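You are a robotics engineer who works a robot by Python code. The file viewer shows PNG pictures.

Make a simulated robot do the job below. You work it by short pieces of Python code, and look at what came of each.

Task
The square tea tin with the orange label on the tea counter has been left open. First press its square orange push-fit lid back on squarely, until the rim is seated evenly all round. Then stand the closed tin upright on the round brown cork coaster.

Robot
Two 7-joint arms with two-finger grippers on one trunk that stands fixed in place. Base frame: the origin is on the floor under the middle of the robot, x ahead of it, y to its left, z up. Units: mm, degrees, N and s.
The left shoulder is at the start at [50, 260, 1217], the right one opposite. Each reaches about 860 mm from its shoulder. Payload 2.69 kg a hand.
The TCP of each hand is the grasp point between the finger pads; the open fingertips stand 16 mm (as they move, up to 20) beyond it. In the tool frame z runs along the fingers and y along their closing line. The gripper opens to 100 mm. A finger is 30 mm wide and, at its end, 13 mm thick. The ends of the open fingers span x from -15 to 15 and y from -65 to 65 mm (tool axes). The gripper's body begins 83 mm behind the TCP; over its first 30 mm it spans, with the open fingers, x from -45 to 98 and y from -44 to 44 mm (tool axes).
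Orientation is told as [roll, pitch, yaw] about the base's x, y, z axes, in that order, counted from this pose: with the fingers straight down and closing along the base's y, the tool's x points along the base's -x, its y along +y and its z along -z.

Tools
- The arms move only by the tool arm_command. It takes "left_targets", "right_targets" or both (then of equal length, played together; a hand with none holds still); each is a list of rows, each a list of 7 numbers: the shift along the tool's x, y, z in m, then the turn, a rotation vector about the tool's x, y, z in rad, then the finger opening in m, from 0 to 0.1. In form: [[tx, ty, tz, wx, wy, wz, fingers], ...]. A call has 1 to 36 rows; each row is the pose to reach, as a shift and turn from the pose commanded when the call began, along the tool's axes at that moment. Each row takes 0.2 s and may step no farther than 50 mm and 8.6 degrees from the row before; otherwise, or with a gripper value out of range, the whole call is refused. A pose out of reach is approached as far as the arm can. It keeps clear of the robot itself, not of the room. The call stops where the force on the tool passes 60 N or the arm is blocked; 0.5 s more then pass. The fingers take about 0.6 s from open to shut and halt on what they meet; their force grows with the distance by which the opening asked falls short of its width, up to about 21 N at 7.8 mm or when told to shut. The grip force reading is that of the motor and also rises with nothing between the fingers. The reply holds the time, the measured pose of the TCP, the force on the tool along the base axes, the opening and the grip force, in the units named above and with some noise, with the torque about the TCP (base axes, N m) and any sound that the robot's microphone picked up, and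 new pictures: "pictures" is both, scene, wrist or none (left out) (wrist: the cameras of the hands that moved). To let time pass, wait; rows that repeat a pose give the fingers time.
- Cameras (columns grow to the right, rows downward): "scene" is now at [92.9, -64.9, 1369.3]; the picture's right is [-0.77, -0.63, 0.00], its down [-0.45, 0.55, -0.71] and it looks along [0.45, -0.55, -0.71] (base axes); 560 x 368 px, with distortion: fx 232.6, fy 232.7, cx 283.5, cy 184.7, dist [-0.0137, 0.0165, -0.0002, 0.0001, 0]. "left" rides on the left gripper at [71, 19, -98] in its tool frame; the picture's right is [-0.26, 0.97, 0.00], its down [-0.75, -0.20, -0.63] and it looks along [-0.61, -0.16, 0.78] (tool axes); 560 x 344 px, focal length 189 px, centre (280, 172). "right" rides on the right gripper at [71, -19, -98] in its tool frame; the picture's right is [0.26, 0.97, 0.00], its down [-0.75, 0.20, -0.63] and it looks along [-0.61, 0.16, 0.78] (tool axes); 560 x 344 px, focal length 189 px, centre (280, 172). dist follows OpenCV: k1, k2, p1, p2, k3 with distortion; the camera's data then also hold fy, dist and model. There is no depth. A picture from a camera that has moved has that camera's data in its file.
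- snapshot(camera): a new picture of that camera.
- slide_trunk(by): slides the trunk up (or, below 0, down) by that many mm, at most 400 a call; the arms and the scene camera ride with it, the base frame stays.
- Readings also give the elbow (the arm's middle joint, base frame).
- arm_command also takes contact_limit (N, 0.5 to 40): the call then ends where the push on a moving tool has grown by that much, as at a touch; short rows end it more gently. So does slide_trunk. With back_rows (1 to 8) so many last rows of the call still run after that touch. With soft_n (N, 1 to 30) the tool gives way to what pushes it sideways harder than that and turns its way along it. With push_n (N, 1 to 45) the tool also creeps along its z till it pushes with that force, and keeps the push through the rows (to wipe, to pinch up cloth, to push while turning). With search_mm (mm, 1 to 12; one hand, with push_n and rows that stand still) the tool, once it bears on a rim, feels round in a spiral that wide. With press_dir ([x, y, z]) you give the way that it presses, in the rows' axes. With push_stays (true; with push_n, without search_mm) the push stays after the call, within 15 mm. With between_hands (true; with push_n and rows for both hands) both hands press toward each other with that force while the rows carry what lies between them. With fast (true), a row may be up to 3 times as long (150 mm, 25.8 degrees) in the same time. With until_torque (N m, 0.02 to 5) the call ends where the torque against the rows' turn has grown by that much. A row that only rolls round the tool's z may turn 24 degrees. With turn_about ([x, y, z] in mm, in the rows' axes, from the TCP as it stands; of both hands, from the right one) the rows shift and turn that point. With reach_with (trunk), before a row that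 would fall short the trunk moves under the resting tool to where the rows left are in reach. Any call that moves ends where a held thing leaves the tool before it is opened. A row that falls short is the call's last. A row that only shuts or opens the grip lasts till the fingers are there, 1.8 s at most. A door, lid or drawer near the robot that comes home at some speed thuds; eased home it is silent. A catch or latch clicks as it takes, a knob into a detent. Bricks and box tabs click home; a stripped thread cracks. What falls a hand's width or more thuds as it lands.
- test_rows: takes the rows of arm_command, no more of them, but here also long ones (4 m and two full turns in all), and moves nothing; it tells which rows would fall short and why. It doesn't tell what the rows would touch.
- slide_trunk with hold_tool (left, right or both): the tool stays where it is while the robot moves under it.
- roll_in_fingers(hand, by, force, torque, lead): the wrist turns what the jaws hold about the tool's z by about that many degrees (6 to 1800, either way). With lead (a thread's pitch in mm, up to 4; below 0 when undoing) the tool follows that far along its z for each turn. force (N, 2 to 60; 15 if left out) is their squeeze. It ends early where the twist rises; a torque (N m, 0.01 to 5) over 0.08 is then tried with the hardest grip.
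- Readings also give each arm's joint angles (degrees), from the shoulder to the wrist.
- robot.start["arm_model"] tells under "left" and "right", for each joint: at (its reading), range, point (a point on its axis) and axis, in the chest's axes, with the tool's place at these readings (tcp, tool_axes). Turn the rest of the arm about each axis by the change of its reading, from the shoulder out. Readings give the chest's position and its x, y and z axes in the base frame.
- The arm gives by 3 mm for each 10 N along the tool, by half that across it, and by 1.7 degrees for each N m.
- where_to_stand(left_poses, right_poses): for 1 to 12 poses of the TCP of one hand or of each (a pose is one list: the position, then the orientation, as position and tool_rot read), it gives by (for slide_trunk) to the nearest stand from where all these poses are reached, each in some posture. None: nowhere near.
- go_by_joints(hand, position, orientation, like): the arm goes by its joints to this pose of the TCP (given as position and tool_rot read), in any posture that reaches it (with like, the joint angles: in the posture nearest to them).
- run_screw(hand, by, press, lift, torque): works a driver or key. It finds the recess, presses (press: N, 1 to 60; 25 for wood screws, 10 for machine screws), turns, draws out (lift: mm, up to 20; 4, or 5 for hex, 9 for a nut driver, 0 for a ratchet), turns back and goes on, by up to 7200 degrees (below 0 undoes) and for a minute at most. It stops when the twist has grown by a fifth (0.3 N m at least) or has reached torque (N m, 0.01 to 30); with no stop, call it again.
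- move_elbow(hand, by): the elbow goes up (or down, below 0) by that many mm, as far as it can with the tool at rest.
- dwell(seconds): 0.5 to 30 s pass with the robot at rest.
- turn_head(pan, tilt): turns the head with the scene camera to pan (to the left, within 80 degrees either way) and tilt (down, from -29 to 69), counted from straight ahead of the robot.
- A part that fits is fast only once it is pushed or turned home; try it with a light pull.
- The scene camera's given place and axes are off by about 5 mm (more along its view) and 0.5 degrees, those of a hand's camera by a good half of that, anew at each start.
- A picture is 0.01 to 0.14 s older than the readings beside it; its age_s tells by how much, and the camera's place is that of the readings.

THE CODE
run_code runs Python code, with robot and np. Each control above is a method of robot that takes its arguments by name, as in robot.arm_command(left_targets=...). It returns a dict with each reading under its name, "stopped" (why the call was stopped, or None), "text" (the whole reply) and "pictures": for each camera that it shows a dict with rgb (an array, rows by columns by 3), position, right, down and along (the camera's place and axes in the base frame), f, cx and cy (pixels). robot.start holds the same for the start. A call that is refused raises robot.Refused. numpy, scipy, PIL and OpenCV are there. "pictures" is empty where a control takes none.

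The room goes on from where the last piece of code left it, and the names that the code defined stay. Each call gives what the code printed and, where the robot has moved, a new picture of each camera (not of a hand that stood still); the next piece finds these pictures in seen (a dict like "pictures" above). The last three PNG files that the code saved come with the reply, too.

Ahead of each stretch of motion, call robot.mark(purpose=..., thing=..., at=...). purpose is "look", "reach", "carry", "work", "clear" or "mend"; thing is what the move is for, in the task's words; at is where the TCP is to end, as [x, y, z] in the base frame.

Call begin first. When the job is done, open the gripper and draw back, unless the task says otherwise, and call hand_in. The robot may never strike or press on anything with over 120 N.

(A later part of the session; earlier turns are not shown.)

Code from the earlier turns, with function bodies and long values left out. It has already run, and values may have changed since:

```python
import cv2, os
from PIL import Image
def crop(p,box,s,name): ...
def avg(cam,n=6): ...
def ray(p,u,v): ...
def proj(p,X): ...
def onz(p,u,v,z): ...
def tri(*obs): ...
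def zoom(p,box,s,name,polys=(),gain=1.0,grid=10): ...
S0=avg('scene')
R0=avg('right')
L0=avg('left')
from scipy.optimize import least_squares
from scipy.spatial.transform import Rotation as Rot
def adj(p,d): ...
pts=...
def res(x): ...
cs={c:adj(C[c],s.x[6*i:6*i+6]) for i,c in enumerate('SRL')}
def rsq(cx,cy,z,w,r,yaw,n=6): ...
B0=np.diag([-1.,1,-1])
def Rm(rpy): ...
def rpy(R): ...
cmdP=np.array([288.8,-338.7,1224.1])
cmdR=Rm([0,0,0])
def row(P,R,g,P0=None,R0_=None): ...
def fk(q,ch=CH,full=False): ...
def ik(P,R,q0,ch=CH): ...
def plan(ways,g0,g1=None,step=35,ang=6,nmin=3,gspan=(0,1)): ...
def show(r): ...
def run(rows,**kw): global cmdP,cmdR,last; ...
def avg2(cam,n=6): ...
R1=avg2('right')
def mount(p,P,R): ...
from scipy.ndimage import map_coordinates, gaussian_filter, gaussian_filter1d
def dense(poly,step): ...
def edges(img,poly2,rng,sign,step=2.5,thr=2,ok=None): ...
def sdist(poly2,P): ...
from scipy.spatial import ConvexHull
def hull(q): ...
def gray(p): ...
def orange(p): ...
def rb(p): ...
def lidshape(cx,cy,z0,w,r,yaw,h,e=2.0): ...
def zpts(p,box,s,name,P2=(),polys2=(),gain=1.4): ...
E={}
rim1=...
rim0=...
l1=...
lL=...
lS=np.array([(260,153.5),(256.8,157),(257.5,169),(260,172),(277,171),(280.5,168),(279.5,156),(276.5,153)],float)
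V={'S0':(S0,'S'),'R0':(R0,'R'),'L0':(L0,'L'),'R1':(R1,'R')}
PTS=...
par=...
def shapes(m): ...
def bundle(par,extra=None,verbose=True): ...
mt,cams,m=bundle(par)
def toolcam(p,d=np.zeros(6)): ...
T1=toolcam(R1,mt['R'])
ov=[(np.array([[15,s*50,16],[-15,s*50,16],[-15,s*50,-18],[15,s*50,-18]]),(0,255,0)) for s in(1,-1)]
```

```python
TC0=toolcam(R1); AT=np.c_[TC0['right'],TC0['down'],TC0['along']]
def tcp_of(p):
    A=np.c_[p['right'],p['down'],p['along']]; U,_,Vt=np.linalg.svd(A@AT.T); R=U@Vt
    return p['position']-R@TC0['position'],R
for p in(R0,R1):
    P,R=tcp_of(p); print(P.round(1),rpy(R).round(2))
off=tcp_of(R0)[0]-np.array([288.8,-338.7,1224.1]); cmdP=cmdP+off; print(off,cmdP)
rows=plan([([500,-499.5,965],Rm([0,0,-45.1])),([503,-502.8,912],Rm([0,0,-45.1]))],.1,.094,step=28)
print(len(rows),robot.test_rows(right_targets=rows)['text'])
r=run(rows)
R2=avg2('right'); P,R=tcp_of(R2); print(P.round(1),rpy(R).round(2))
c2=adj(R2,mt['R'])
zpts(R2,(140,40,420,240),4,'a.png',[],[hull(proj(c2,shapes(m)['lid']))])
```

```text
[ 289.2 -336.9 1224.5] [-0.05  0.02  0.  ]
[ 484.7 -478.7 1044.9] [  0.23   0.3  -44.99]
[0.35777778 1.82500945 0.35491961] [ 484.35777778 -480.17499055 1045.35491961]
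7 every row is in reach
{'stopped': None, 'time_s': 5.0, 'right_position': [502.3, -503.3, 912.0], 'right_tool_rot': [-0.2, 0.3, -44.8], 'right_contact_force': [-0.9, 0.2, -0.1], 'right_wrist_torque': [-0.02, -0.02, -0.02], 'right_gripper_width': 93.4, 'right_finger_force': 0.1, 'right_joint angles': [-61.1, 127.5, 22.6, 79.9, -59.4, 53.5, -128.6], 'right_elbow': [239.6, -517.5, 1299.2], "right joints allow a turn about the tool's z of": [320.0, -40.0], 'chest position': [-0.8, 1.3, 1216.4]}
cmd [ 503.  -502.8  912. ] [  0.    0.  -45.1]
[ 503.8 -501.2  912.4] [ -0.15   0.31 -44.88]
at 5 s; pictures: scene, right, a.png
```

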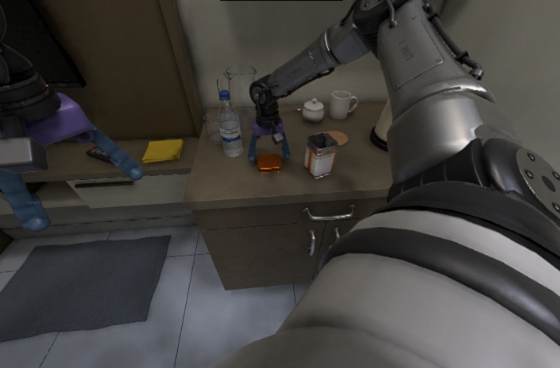

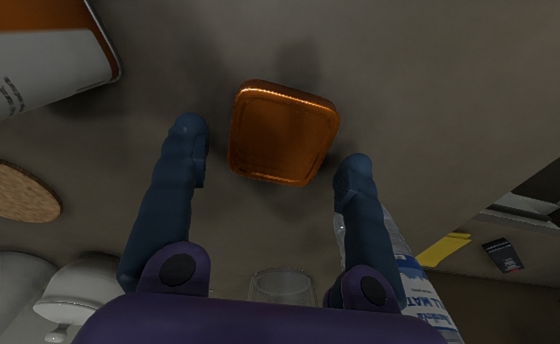

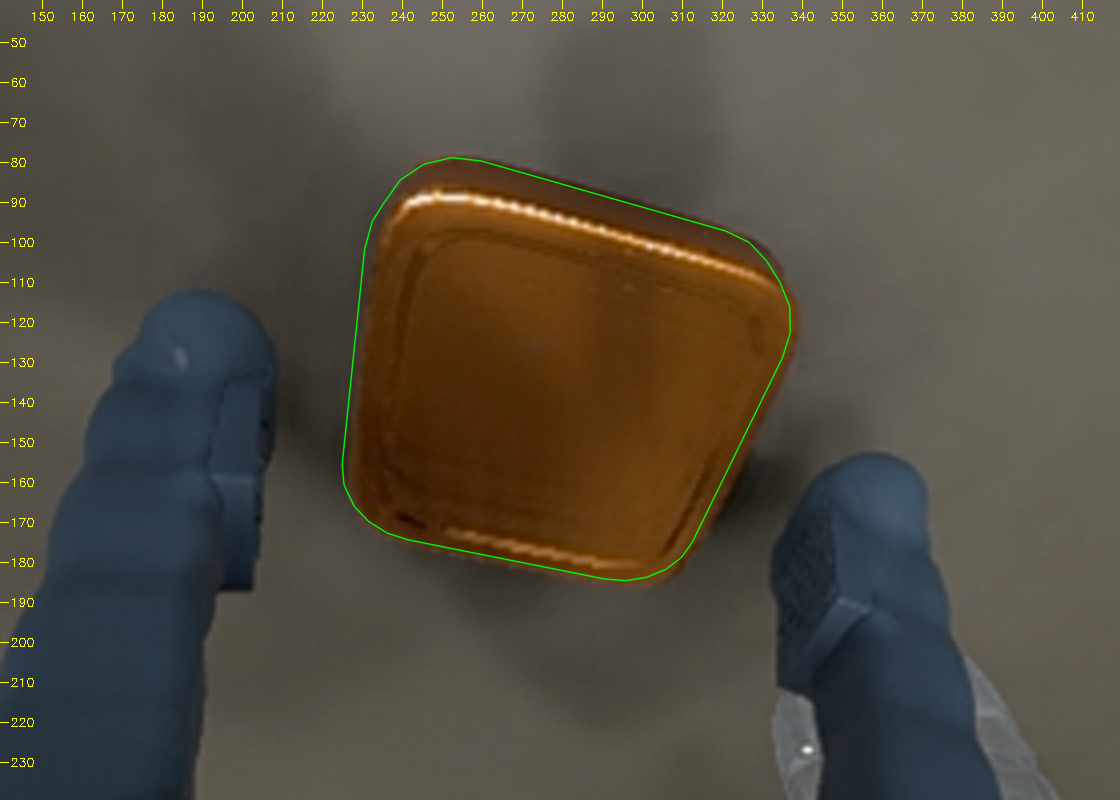

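```python
V['R2']=(R2,'R')
E['lid','R2']=edges(orange(R2),hull(proj(c2,shapes(m)['lid']))+[1.3,0.3],3,-1,step=3)
E['co','R2']=edges(rb(R2),proj(c2,shapes(m)['co']),4,-1,thr=1.5)
PTS['remote']['R2']=(511,268.5)
del PTS['remote']['R2']
import inspect
DVS=[.8,.8,.6,.1,.1,.1]
def bundle(par,extra=None,verbose=True):
    keys=list(par); vn=list(V); names=list(PTS); nv=len(vn)
    X0=np.array([tri(*[(V[c][0],*uv) for c,uv in PTS[n].items()])[0] for n in names])
    def unpack(x):
        mt={c:x[6*i:6*i+6] for i,c in enumerate('SRL')}; dv=x[18:18+6*nv].reshape(nv,6)
        cams={v:adj(V[v][0],mt[V[v][1]]+dv[i]) for i,v in enumerate(vn)}
        m=dict(zip(keys,x[18+6*nv:18+6*nv+len(keys)])); X=x[18+6*nv+len(keys):].reshape(-1,3)
        return mt,dv,cams,m,X
    def res(x,rep=False):
        mt,dv,cams,m,X=unpack(x); r=[]
        for n,Xi in zip(names,X):
            for c,uv in PTS[n].items():
                e=proj(cams[c],Xi)[0]-uv; r+=list(e/0.7)
                if rep and np.abs(e).max()>1: print(n,c,e.round(1))
        sh=shapes(m)
        for (o,v),Q in E.items():
            d=sdist(hull(proj(cams[v],sh[o])),Q)
            if o.startswith('lid'): d=d-m.get('lb',0)
            r+=list(d/(0.4*np.sqrt(max(1,len(Q)/12))))
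            if rep: print(o,v,'mean %.2f rms %.2f'%(d.mean(),d.std()))
        r+=list(mt['S']/[3,3,6,.4,.4,.4])+list(mt['R']/[2,2,3,.3,.3,.3])+list(mt['L']/[2,2,3,.3,.3,.3])
        r+=list((dv/DVS).ravel())
        r+=[(X[names.index('corner'),2]-m['zc'])/1,(m['kh']-4.5)/1.5,m.get('lb',0)/.5]
        if extra: r+=extra(m,mt,cams)
        return np.array(r)
    s=least_squares(res,np.r_[np.zeros(18+6*nv),[par[k] for k in keys],X0.ravel()],loss='soft_l1',x_scale='jac',max_nfev=30)
    mt,dv,cams,m,X=unpack(s.x); sd=np.sqrt(np.diag(np.linalg.pinv(s.jac.T@s.jac)))
    if verbose:
        res(s.x,True); print({k:v.round(2).tolist() for k,v in mt.items()}); print('sdR',sd[6:12].round(2)); print(dict(zip(vn,dv.round(2).tolist())))
        print('; '.join('%s %.1f±%.1f'%(k,m[k],sd[18+6*nv+i]) for i,k in enumerate(keys)))
    return mt,cams,m
# finger pad corners, fully open: symmetric about the tool's z
padobs=np.array([(199,159.5),(199,187),(352.5,190.3),(337,211.5)])
def padres(m,mt,cams):
    a,b,z=m['pa'],m['pb'],m['pz']
    q=proj(toolcam(R1,mt['R']),np.array([[a,-b,z],[-a,-b,z],[a,b,z],[-a,b,z]]))
    return list(((q-padobs)/0.6).ravel())+[(b-47)/5]
m.update(lb=0,pa=10,pb=47,pz=-12)
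mt,cams,m=bundle(m,padres)
print(fk(np.array(last['right_joint angles']))[0])
zpts(R2,(0,40,420,240),3,'a.png',[E['lid','R2'],E['co','R2']],[hull(proj(cams['R2'],shapes(m)['lid']))])
```

```text
corner L0 [-0.7  1.1]
handleL R0 [-0.4  1.7]
lab1 R0 [ 2.7 -0.1]
rim R1 mean 0.00 rms 0.20
rim R0 mean -0.04 rms 0.35
lid R1 mean 0.03 rms 0.55
lid L0 mean -0.13 rms 0.38
lid S0 mean -0.05 rms 0.20
lid R0 mean 0.10 rms 0.15
co R1 mean -0.02 rms 0.23
co R0 mean 0.02 rms 0.21
co S0 mean 0.08 rms 0.18
lid R2 mean 0.03 rms 0.59
co R2 mean 0.05 rms 0.19
{'S': [0.77, -0.27, -0.82, 0.23, 0.44, -0.3], 'R': [1.37, -0.25, -1.36, 0.0, 0.33, 0.14], 'L': [2.04, 0.03, 1.49, -0.11, 0.55, -0.03]}
sdR [0.42 1.51 2.28 0.13 0.18 0.15]
{'S0': [0.05, -0.02, -0.01, 0.01, 0.02, -0.02], 'R0': [-0.18, 0.21, 0.06, -0.1, 0.03, 0.01], 'L0': [0.24, 0.0, 0.05, -0.01, 0.03, -0.0], 'R1': [0.39, -0.01, 0.07, 0.04, 0.01, 0.01], 'R2': [-0.81, -0.21, -0.17, 0.04, -0.03, -0.01]}
zc 871.6±2.7; tx 366.3±1.4; ty -585.4±1.0; tz 982.0±2.4; tw 70.3±0.4; tr 14.0±0.7; tyaw -24.2±0.5; lx 503.9±1.7; ly -500.2±1.2; lw 76.8±0.9; lr 15.7±0.7; lyaw -44.8±0.4; lh 15.0±0.9; kx 415.4±1.6; ky -777.2±1.8; kr 50.1±0.2; kh 2.3±1.5; lb -0.4±0.2; pa 9.8±0.3; pb 42.2±0.9; pz -22.0±2.3
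[ 500.7645176  -502.80016958  911.76414185]
at 5 s; pictures: a.png
```

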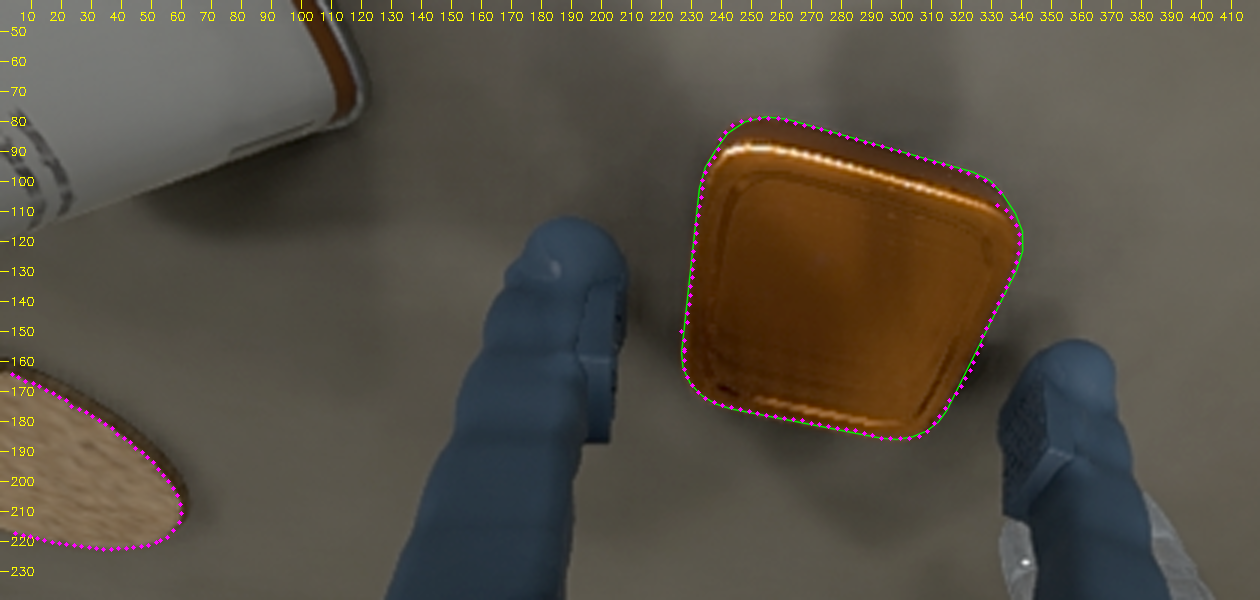

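```python
def tool_pose(cam,mtR):
    tc=toolcam(R1,mtR); A=np.c_[cam['right'],cam['down'],cam['along']]; B=np.c_[tc['right'],tc['down'],tc['along']]
    U,_,Vt=np.linalg.svd(A@B.T); R=U@Vt
    return cam['position']-R@tc['position'],R
P,R=tool_pose(cams['R2'],mt['R']); print(P.round(1),rpy(R).round(2))
d=np.array([m['lx'],m['ly'],m['zc']+20.5])-P; print('shift',d.round(1))
goal=cmdP+d
rows=plan([(goal,Rm([0,0,-45.0]))],.094,.088,step=7)
r=run(rows,contact_limit=4)
R3=avg2('right',4)
zpts(R3,(140,40,420,240),4,'a.png',gain=1.6)
```

```text
[ 503.  -501.8  912.3] [ -0.19   0.34 -44.89]
shift [  0.9   1.6 -20.2]
{'stopped': None, 'time_s': 6.8, 'right_position': [503.0, -502.8, 893.4], 'right_tool_rot': [-0.3, -0.1, -44.9], 'right_contact_force': [-0.3, -0.5, -1.2], 'right_wrist_torque': [-0.01, -0.02, 0.02], 'right_gripper_width': 88.1, 'right_finger_force': 0.0, 'right_joint angles': [-64.6, 128.5, 23.3, 78.7, -59.2, 51.1, -128.5], 'right_elbow': [250.3, -514.8, 1288.5], "right joints allow a turn about the tool's z of": [320.0, -40.0], 'chest position': [-0.8, 1.3, 1216.4]}
cmd [ 503.9 -501.2  891.8] [  0.   0. -45.]
at 7 s; pictures: scene, right, a.png
```

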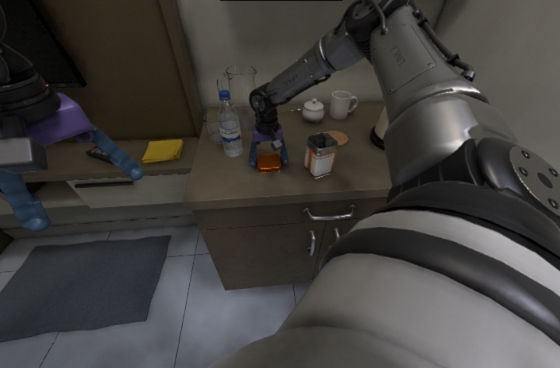

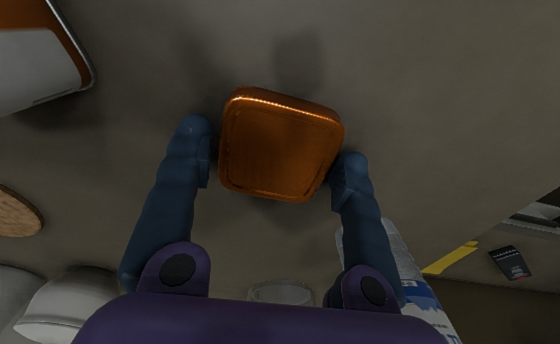

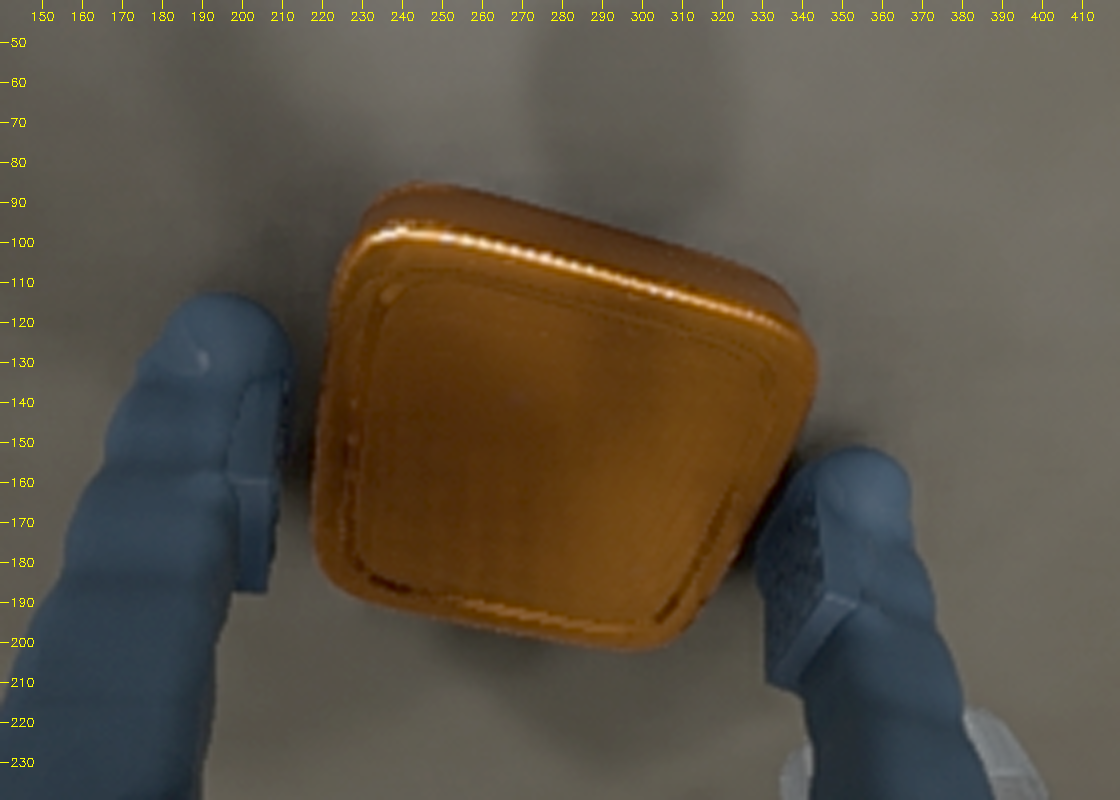

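```python
r=run([[0,0,0,0,0,0,g] for g in(.078,.070,.062)])
R4=avg2('right',4)
zpts(R4,(140,40,420,240),4,'a.png',gain=1.6)
for p in(R3,R4):
    P,R=tcp_of(p); print(P.round(1),rpy(R).round(2))
```

```text
{'stopped': None, 'time_s': 8.0, 'right_position': [503.0, -502.8, 893.4], 'right_tool_rot': [-0.3, -0.1, -44.9], 'right_contact_force': [-0.2, -0.1, -0.2], 'right_mean force': [-0.11, -0.1, -0.17], 'right_wrist_torque': [0.03, 0.01, 0.01], 'right_gripper_width': 81.4, 'right_finger_force': 20.1, 'right_joint angles': [-64.6, 128.5, 23.3, 78.7, -59.2, 51.1, -128.5], 'right_elbow': [250.3, -514.8, 1288.5], "right joints allow a turn about the tool's z of": [320.0, -40.0], 'chest position': [-0.8, 1.3, 1216.4]}
cmd [ 503.9 -501.2  891.8] [  0.   0. -45.]
[ 504.3 -499.8  893. ] [ -0.26   0.05 -44.93]
[ 504.3 -499.8  892.9] [ -0.27   0.06 -44.93]
at 8 s; pictures: scene, right, a.png
```

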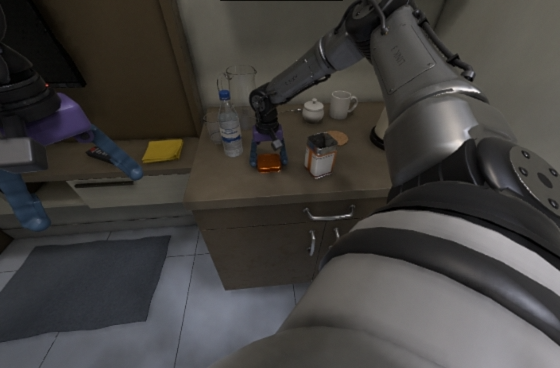

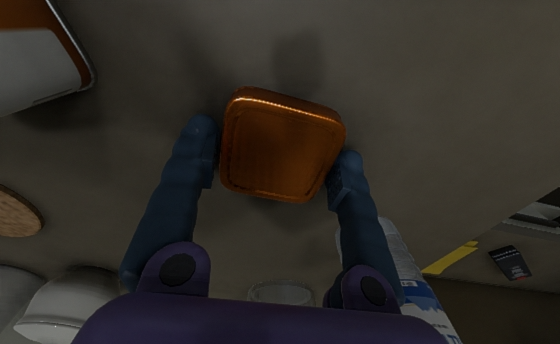

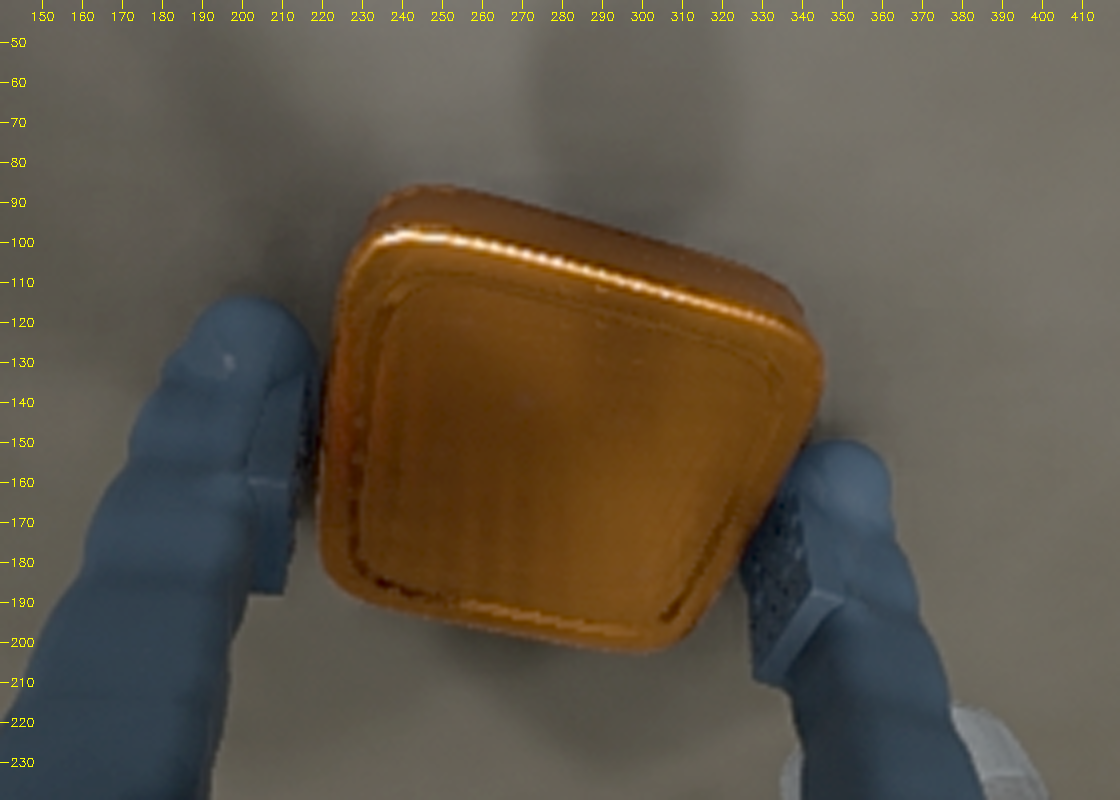

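```python
G=.062
ways=[([502,-502,950],Rm([0,0,-43])),([465,-525,1030],Rm([0,0,-33])),([393,-570,1045],Rm([0,0,-24.2]))]
rows=plan(ways,G,step=26)
print(len(rows),robot.test_rows(right_targets=rows+[row([366,-585,1010],Rm([0,0,-24.2]),G),row([366,-585,985],Rm([0,0,-22]),G)])['text'])
robot.mark(purpose='carry',thing='square orange lid',at=[366,-585,1004])
r=run(rows)
R5=avg2('right',6); P,R=tcp_of(R5); print(P.round(1),rpy(R).round(2))
c5=adj(R5,mt['R'])
zpts(R5,(100,0,420,240),4,'a.png',[],[proj(c5,shapes(m)['rim'])],gain=1.6)
```

```text
13 every row is in reach
{'stopped': None, 'time_s': 11.2, 'right_position': [394.1, -571.5, 1043.8], 'right_tool_rot': [-0.1, 0.1, -24.0], 'right_contact_force': [-0.3, 0.8, -0.1], 'right_wrist_torque': [0.0, 0.01, -0.02], 'right_gripper_width': 81.4, 'right_finger_force': 19.9, 'right_joint angles': [-5.8, 101.8, 0.0, 95.7, -78.9, 83.2, -150.4], 'right_elbow': [80.1, -582.6, 1284.5], "right joints allow a turn about the tool's z of": [350.0, -20.0], 'chest position': [0.3, 0.6, 1219.4]}
cmd [ 393. -570. 1045.] [  0.    0.  -24.2]
[ 394.4 -568.9 1044.4] [ -0.08   0.17 -23.99]
at 11 s; pictures: scene, right, a.png
```

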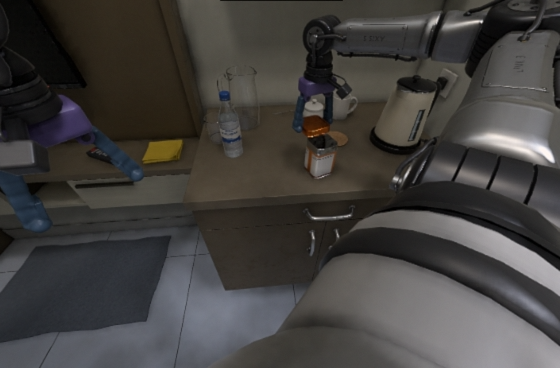

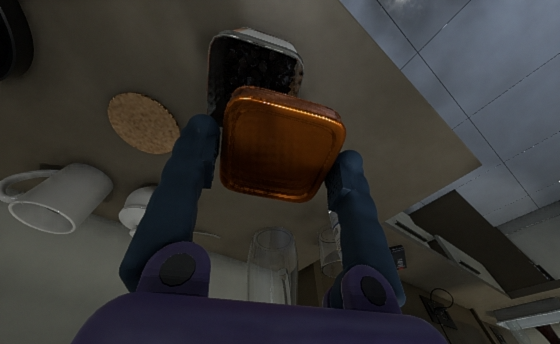

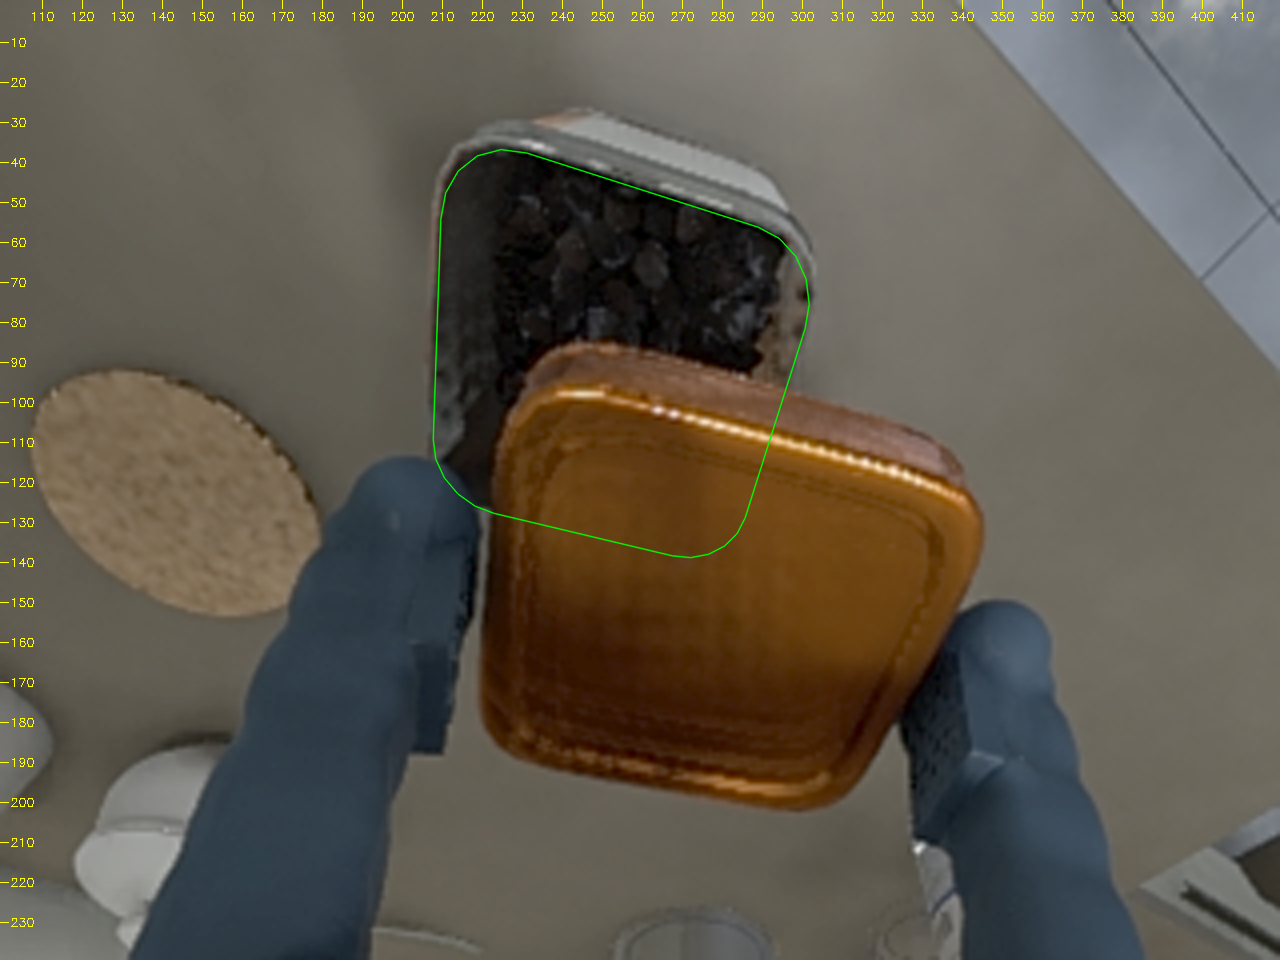

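```python
c3=adj(R3,mt['R'])
V['R3']=(R3,'R'); V['R5']=(R5,'R')
E['lid','R3']=edges(orange(R3),hull(proj(c3,shapes(m)['lid']))+[1.3,0.3],3,-1,step=3)
E['co','R3']=edges(rb(R3),proj(c3,shapes(m)['co']),4,-1,thr=1.5)
E['co','R5']=edges(rb(R5),proj(c5,shapes(m)['co']),4,-1,thr=1.5,ok=lambda a:not(a[0]>169 and a[1]>123))
E['rim','R5']=edges(gray(R5),proj(c5,shapes(m)['rim']),2.5,1,ok=lambda a:(a[1]<68 or (a[0]<215 and a[1]<95)))
PTS['corner']['R5']=(482,166)
mt,cams,m=bundle(m,padres)
zpts(R5,(195,15,355,215),6,'a.png',[E['rim','R5']],[proj(cams['R5'],shapes(m)['rim'])],gain=1.6)
zpts(R3,(205,75,355,215),7,'b.png',[E['lid','R3']],[hull(proj(cams['R3'],shapes(m)['lid']))],gain=1.6)
zoom(R5,(450,140,510,190),10,'c.png',gain=1.6)
```

```text
corner L0 [-0.7  1.4]
handleL R0 [-0.4  1.7]
lab1 R0 [ 2.7 -0.1]
rim R1 mean -0.03 rms 0.20
rim R0 mean -0.10 rms 0.35
lid R1 mean 0.03 rms 0.57
lid L0 mean -0.15 rms 0.37
lid S0 mean -0.04 rms 0.22
lid R0 mean 0.11 rms 0.15
co R1 mean -0.01 rms 0.23
co R0 mean 0.03 rms 0.21
co S0 mean 0.08 rms 0.18
lid R2 mean -0.02 rms 0.57
co R2 mean 0.05 rms 0.19
lid R3 mean 0.07 rms 0.62
co R3 mean 0.05 rms 0.23
co R5 mean -0.04 rms 0.21
rim R5 mean 0.07 rms 0.40
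{'S': [0.64, -0.38, -0.55, 0.24, 0.46, -0.26], 'R': [1.45, -0.09, -0.91, 0.03, 0.29, 0.17], 'L': [2.21, 0.1, 1.67, -0.11, 0.49, -0.02]}
sdR [0.35 1.46 2.12 0.12 0.14 0.14]
{'S0': [0.04, -0.03, -0.01, 0.01, 0.02, -0.01], 'R0': [-0.14, 0.12, -0.0, -0.12, 0.01, 0.02], 'L0': [0.25, 0.02, 0.06, -0.01, 0.03, -0.0], 'R1': [0.42, -0.06, -0.12, 0.03, -0.04, 0.02], 'R2': [-0.98, -0.18, -0.75, 0.03, -0.03, 0.01], 'R3': [-0.2, -0.09, 0.38, 0.02, -0.0, 0.01], 'R5': [0.12, 0.22, 0.27, 0.0, 0.06, -0.04]}
zc 871.5±2.5; tx 366.2±1.3; ty -585.3±0.7; tz 982.0±2.3; tw 70.4±0.3; tr 13.9±0.5; tyaw -24.3±0.3; lx 503.8±1.5; ly -500.3±0.9; lw 76.6±0.8; lr 15.8±0.5; lyaw -44.8±0.3; lh 15.7±0.7; kx 415.1±1.4; ky -777.2±1.4; kr 50.0±0.2; kh 2.6±1.3; lb -0.5±0.2; pa 9.7±0.3; pb 42.0±0.8; pz -22.0±2.2
at 11 s; pictures: a.png, b.png, c.png
```

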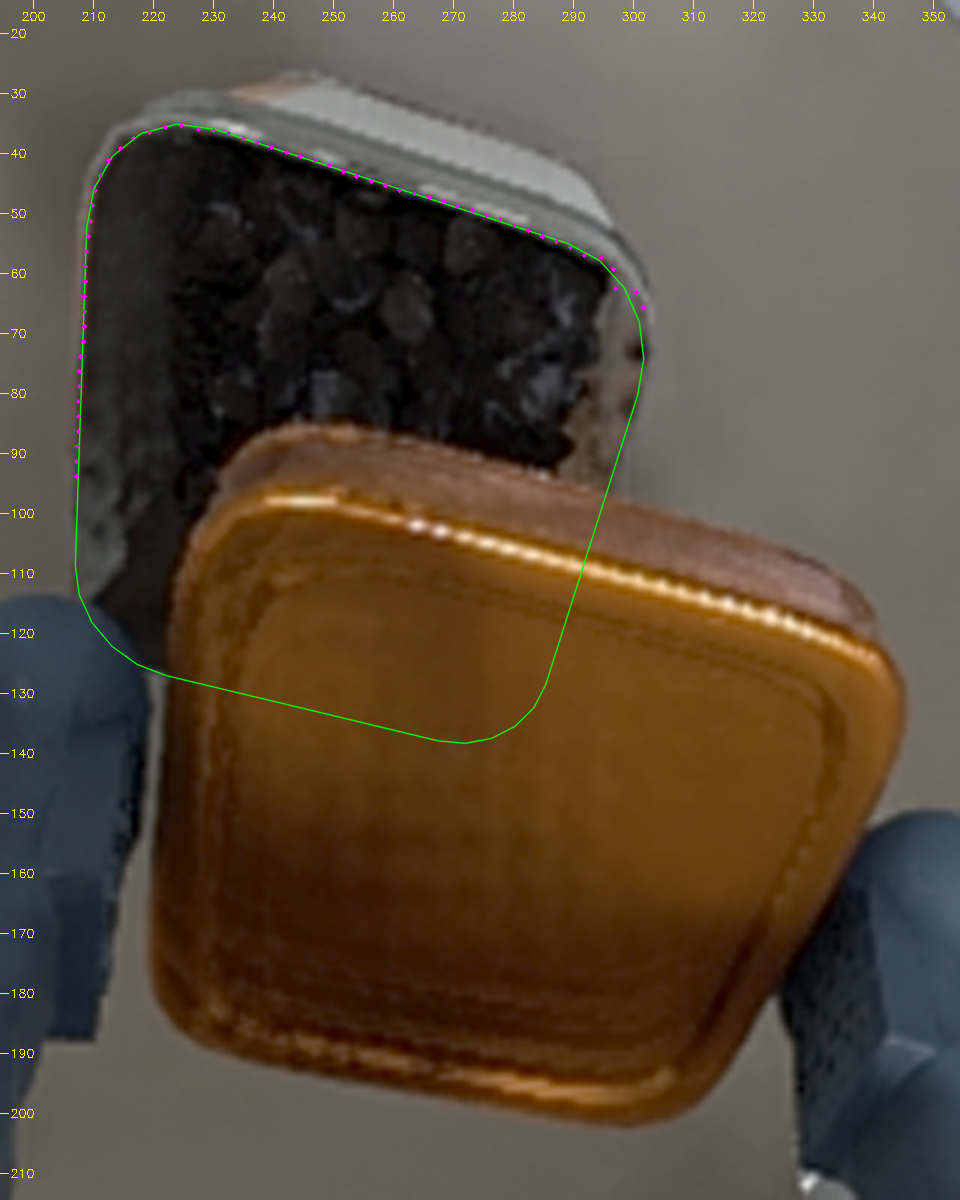

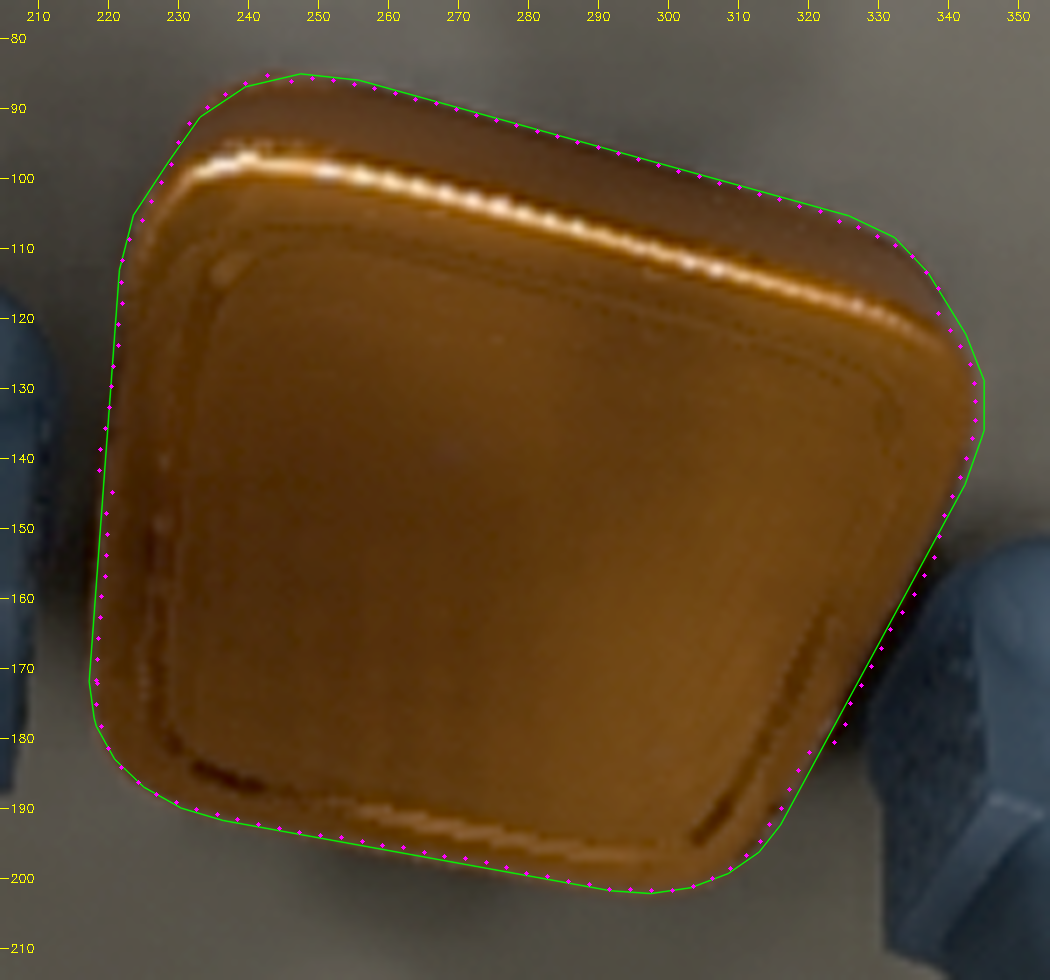

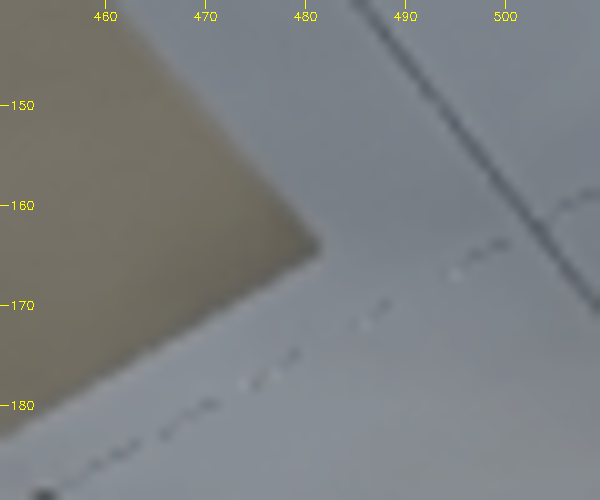

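```python
tc=toolcam(R5,mt['R'])
P3,Rt3=tool_pose(cams['R3'],mt['R'])
Lp0=Rt3.T@(np.array([m['lx'],m['ly'],m['zc']])-P3); LR0=Rt3.T@Rot.from_euler('z',m['lyaw'],degrees=True).as_matrix()
LS=lidshape(0,0,0,m['lw'],m['lr'],0,m['lh'])
def lid_in_hand(p,Lp,LR,name=None,sig=(3,3,1,1.5,1.5,3)):
    q0=hull(proj(tc,LS@LR.T+Lp))
    Q=edges(orange(p),q0,3,-1,step=2.5,ok=lambda a:not(a[0]>318 and 148<a[1]<186))
    def mk(x): return Lp+x[:3],Rot.from_rotvec(np.radians(x[3:])).as_matrix()@LR
    def f(x):
        a,b=mk(x); return np.r_[(sdist(hull(proj(tc,LS@b.T+a)),Q)-m['lb'])/1.0,x/sig]
    s=least_squares(f,np.zeros(6),loss='soft_l1'); a,b=mk(s.x)
    print(s.x.round(2),'pos',a.round(2),'rot',Rot.from_matrix(b@B0).as_euler('xyz',degrees=True).round(2),'rms',s.fun[:-6].std().round(2))
    if name: zpts(p,(205,75,355,215),7,name,[Q],[hull(proj(tc,LS@b.T+a))],gain=1.6)
    return a,b
print(Lp0.round(2),Rot.from_matrix(LR0@B0).as_euler('xyz',degrees=True).round(2))
for p in (R3,R4): lid_in_hand(p,Lp0,LR0)
Lp,LR=lid_in_hand(R5,Lp0,LR0,'a.png')
for p in (R3,R4,R5): a,b=lid_in_hand(p,Lp0,LR0,sig=(3,3,.05,.02,.02,3))
Lp,LR=a,b
P5,Rt5=tool_pose(cams['R5'],mt['R']); print('tool now',P5.round(1),rpy(Rt5).round(2))
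Rg=Rot.from_euler('z',m['tyaw'],degrees=True).as_matrix()@LR.T
Pg=np.array([m['tx'],m['ty'],m['tz']])-Rg@Lp
print('goal at touch',Pg.round(1),rpy(Rg).round(2))
```

```text
[ 0.22 -0.45 21.17] [-0.26 -0.07 -0.1 ]
[-0.11 -0.32  0.24 -0.18 -0.38  0.21] pos [ 0.11 -0.77 21.41] rot [-0.44 -0.45  0.11] rms 0.61
[ 0.01  0.51 -0.26 -0.07 -0.22  0.26] pos [ 0.23  0.06 20.91] rot [-0.33 -0.29  0.16] rms 0.61
[ 0.39  0.46  0.05 -0.89 -1.16  0.4 ] pos [6.100e-01 1.000e-02 2.121e+01] rot [-1.15 -1.23  0.31] rms 0.89
[-0.   -0.34  0.   -0.   -0.    0.26] pos [ 0.22 -0.79 21.17] rot [-0.26 -0.07  0.15] rms 0.61
[-0.06  0.52 -0.02 -0.   -0.    0.26] pos [ 0.16  0.06 21.15] rot [-0.26 -0.07  0.15] rms 0.61
[ 0.42  0.42 -0.03 -0.   -0.    0.45] pos [ 0.64 -0.04 21.14] rot [-0.26 -0.07  0.34] rms 0.93
tool now [ 394.7 -568.7 1044.3] [ -0.06   0.18 -23.92]
goal at touch [ 366.8 -585.5 1003.2] [ -0.26   0.08 -23.98]
at 11 s; pictures: a.png
```

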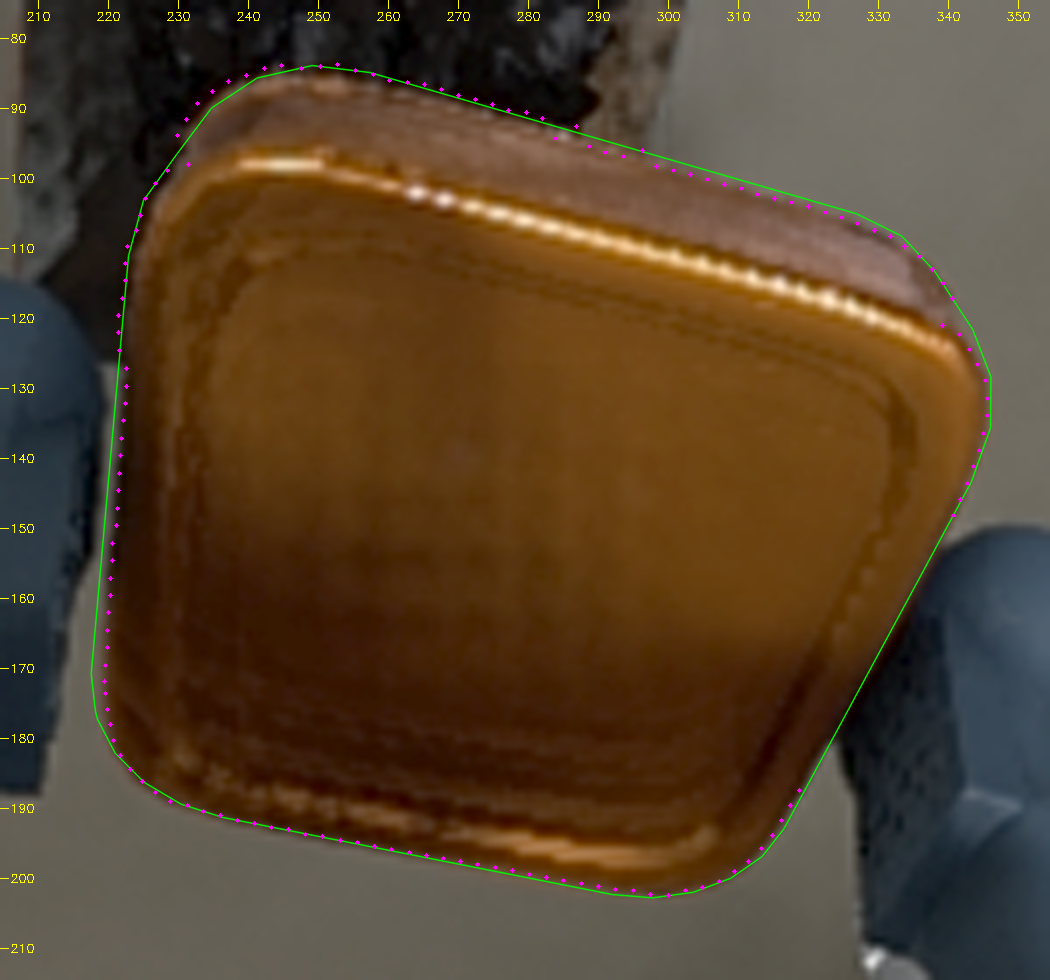

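```python
Lp,LR=lid_in_hand(R4,Lp0,LR0,sig=(3,3,.05,.02,.02,3))
Rg=Rot.from_euler('z',m['tyaw'],degrees=True).as_matrix()@LR.T
Pg=np.array([m['tx'],m['ty'],m['tz']])-Rg@Lp
goal=cmdP+(Pg-P5)+[0,0,7]; gR=Rg@Rt5.T@cmdR
print(Pg.round(1),goal.round(1),rpy(gR).round(2))
rows=plan([(goal+[4,2.3,16],gR),(goal,gR)],G,step=14)
r=run(rows)
R6=avg2('right',6); S6=avg2('scene',6); P,R=tcp_of(R6); print(P.round(1),rpy(R).round(2))
c6=adj(R6,mt['R'])
zpts(R6,(205,55,355,215),7,'a.png',[],[proj(c6,shapes(m)['rim'])],gain=1.6)
zoom(R6,(205,55,355,150),8,'b.png',gain=1.6)
zoom(S6,(285,105,355,185),12,'c.png',gain=1.6)
```

```text
[-0.06  0.52 -0.02 -0.   -0.    0.26] pos [ 0.16  0.06 21.15] rot [-0.26 -0.07  0.15] rms 0.61
[ 366.3 -585.4 1003.2] [ 364.6 -586.7 1010.9] [ -0.21  -0.1  -24.45]
{'stopped': None, 'time_s': 12.6, 'right_position': [364.1, -587.1, 1011.2], 'right_tool_rot': [-0.2, 0.0, -24.3], 'right_contact_force': [0.2, -0.4, 0.2], 'right_wrist_torque': [0.02, 0.05, -0.04], 'right_gripper_width': 81.4, 'right_finger_force': 19.5, 'right_joint angles': [12.2, 103.6, -25.0, 98.6, -78.5, 76.0, -152.7], 'right_elbow': [52.5, -582.2, 1288.9], "right joints allow a turn about the tool's z of": [360.0, -20.0], 'chest position': [0.5, 0.4, 1218.8]}
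cmd [ 364.6 -586.7 1010.9] [ -0.21  -0.1  -24.45]
[ 365.3 -585.  1010.2] [-1.200e-01 -1.000e-02 -2.449e+01]
at 13 s; pictures: scene, right, a.png, b.png, c.png
```

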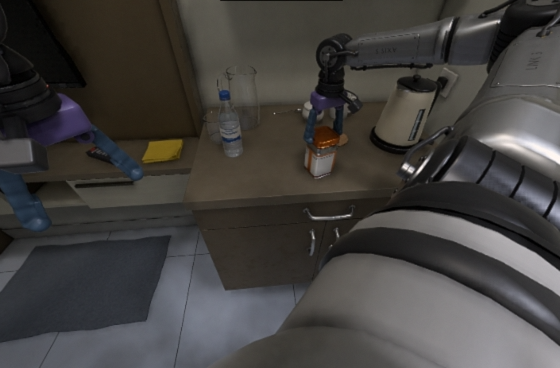

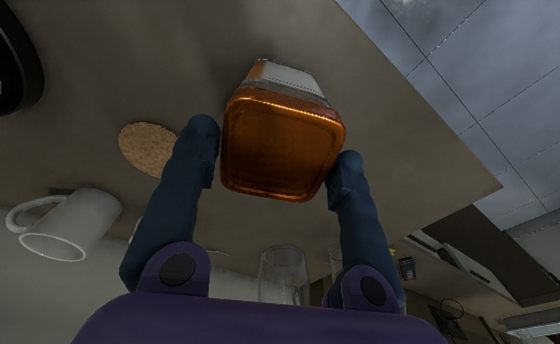

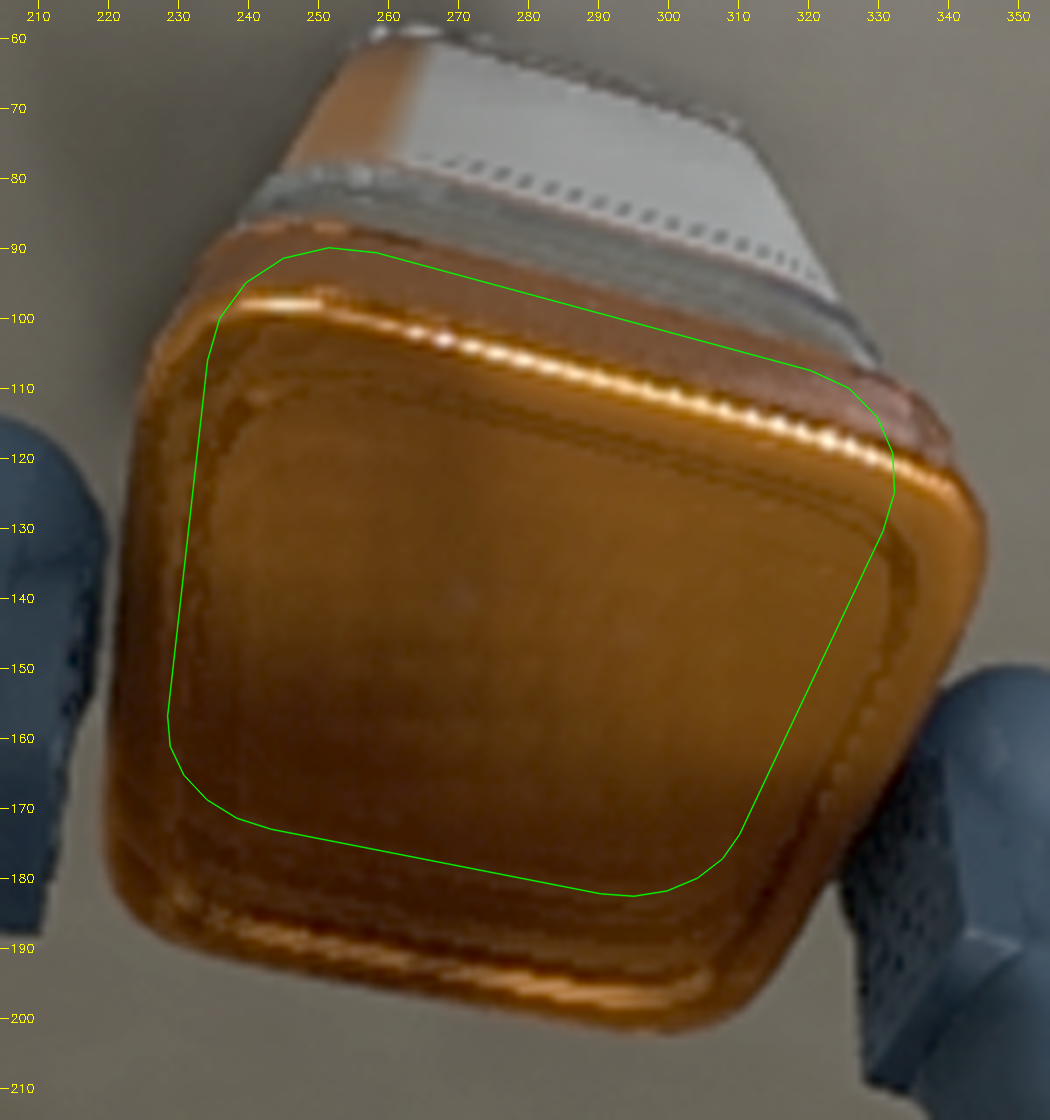

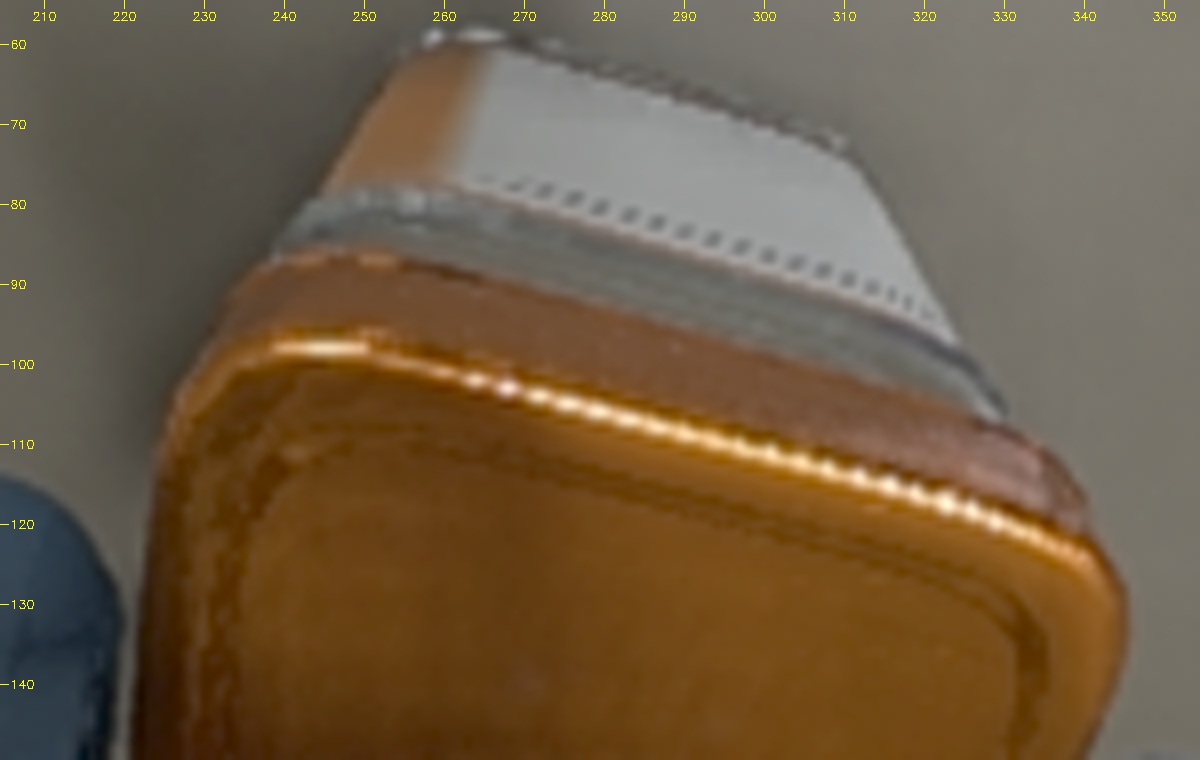

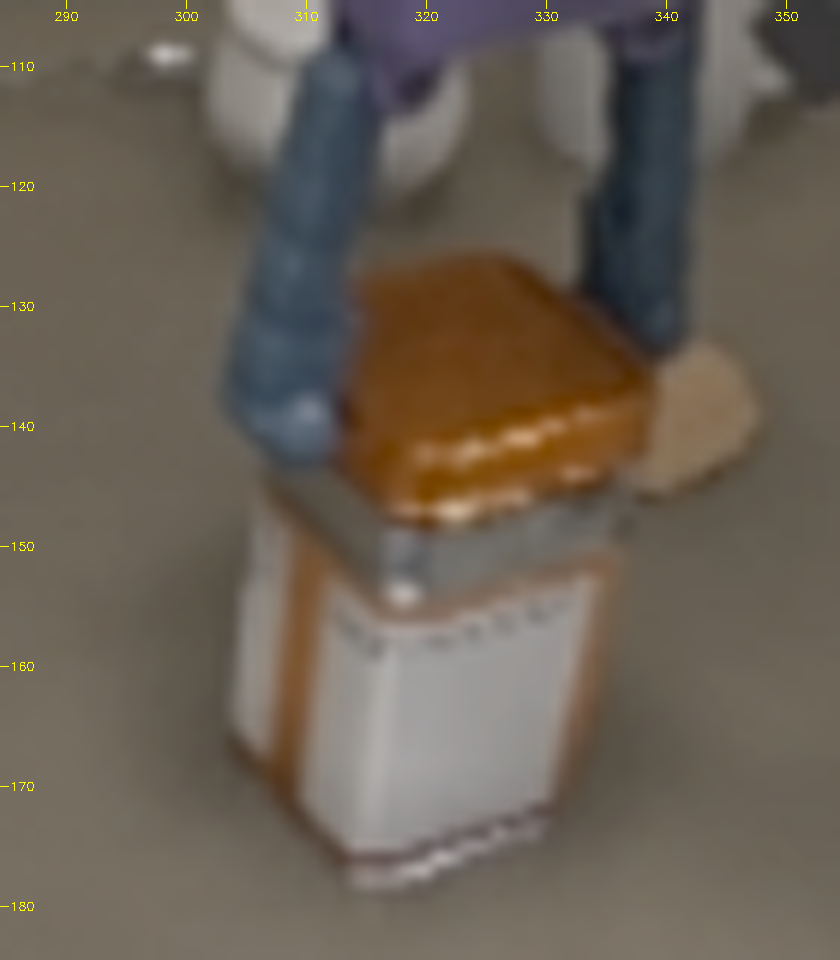

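```python
def body(m,w,z,dr=0): return rsq(m['tx'],m['ty'],z,w,m['tr']+(w-m['tw'])/2,m['tyaw'],8)
def ovl(c): return [hull(proj(c,np.vstack([body(m,72.5,m['zc']+3),body(m,72.5,m['tz']-16)]))),proj(c,body(m,74.5,m['tz']-15.5)),proj(c,body(m,74.5,m['zc']+1))]
zpts(R6,(225,50,345,125),10,'a.png',[],ovl(c6),gain=1.6)
zpts(R5,(195,15,315,100),10,'b.png',[],ovl(cams['R5']),gain=1.6)
zpts(R1,(80,0,200,115),8,'c.png',[],ovl(cams['R1']),gain=1.6)
```

```text
at 13 s; pictures: a.png, b.png, c.png
```

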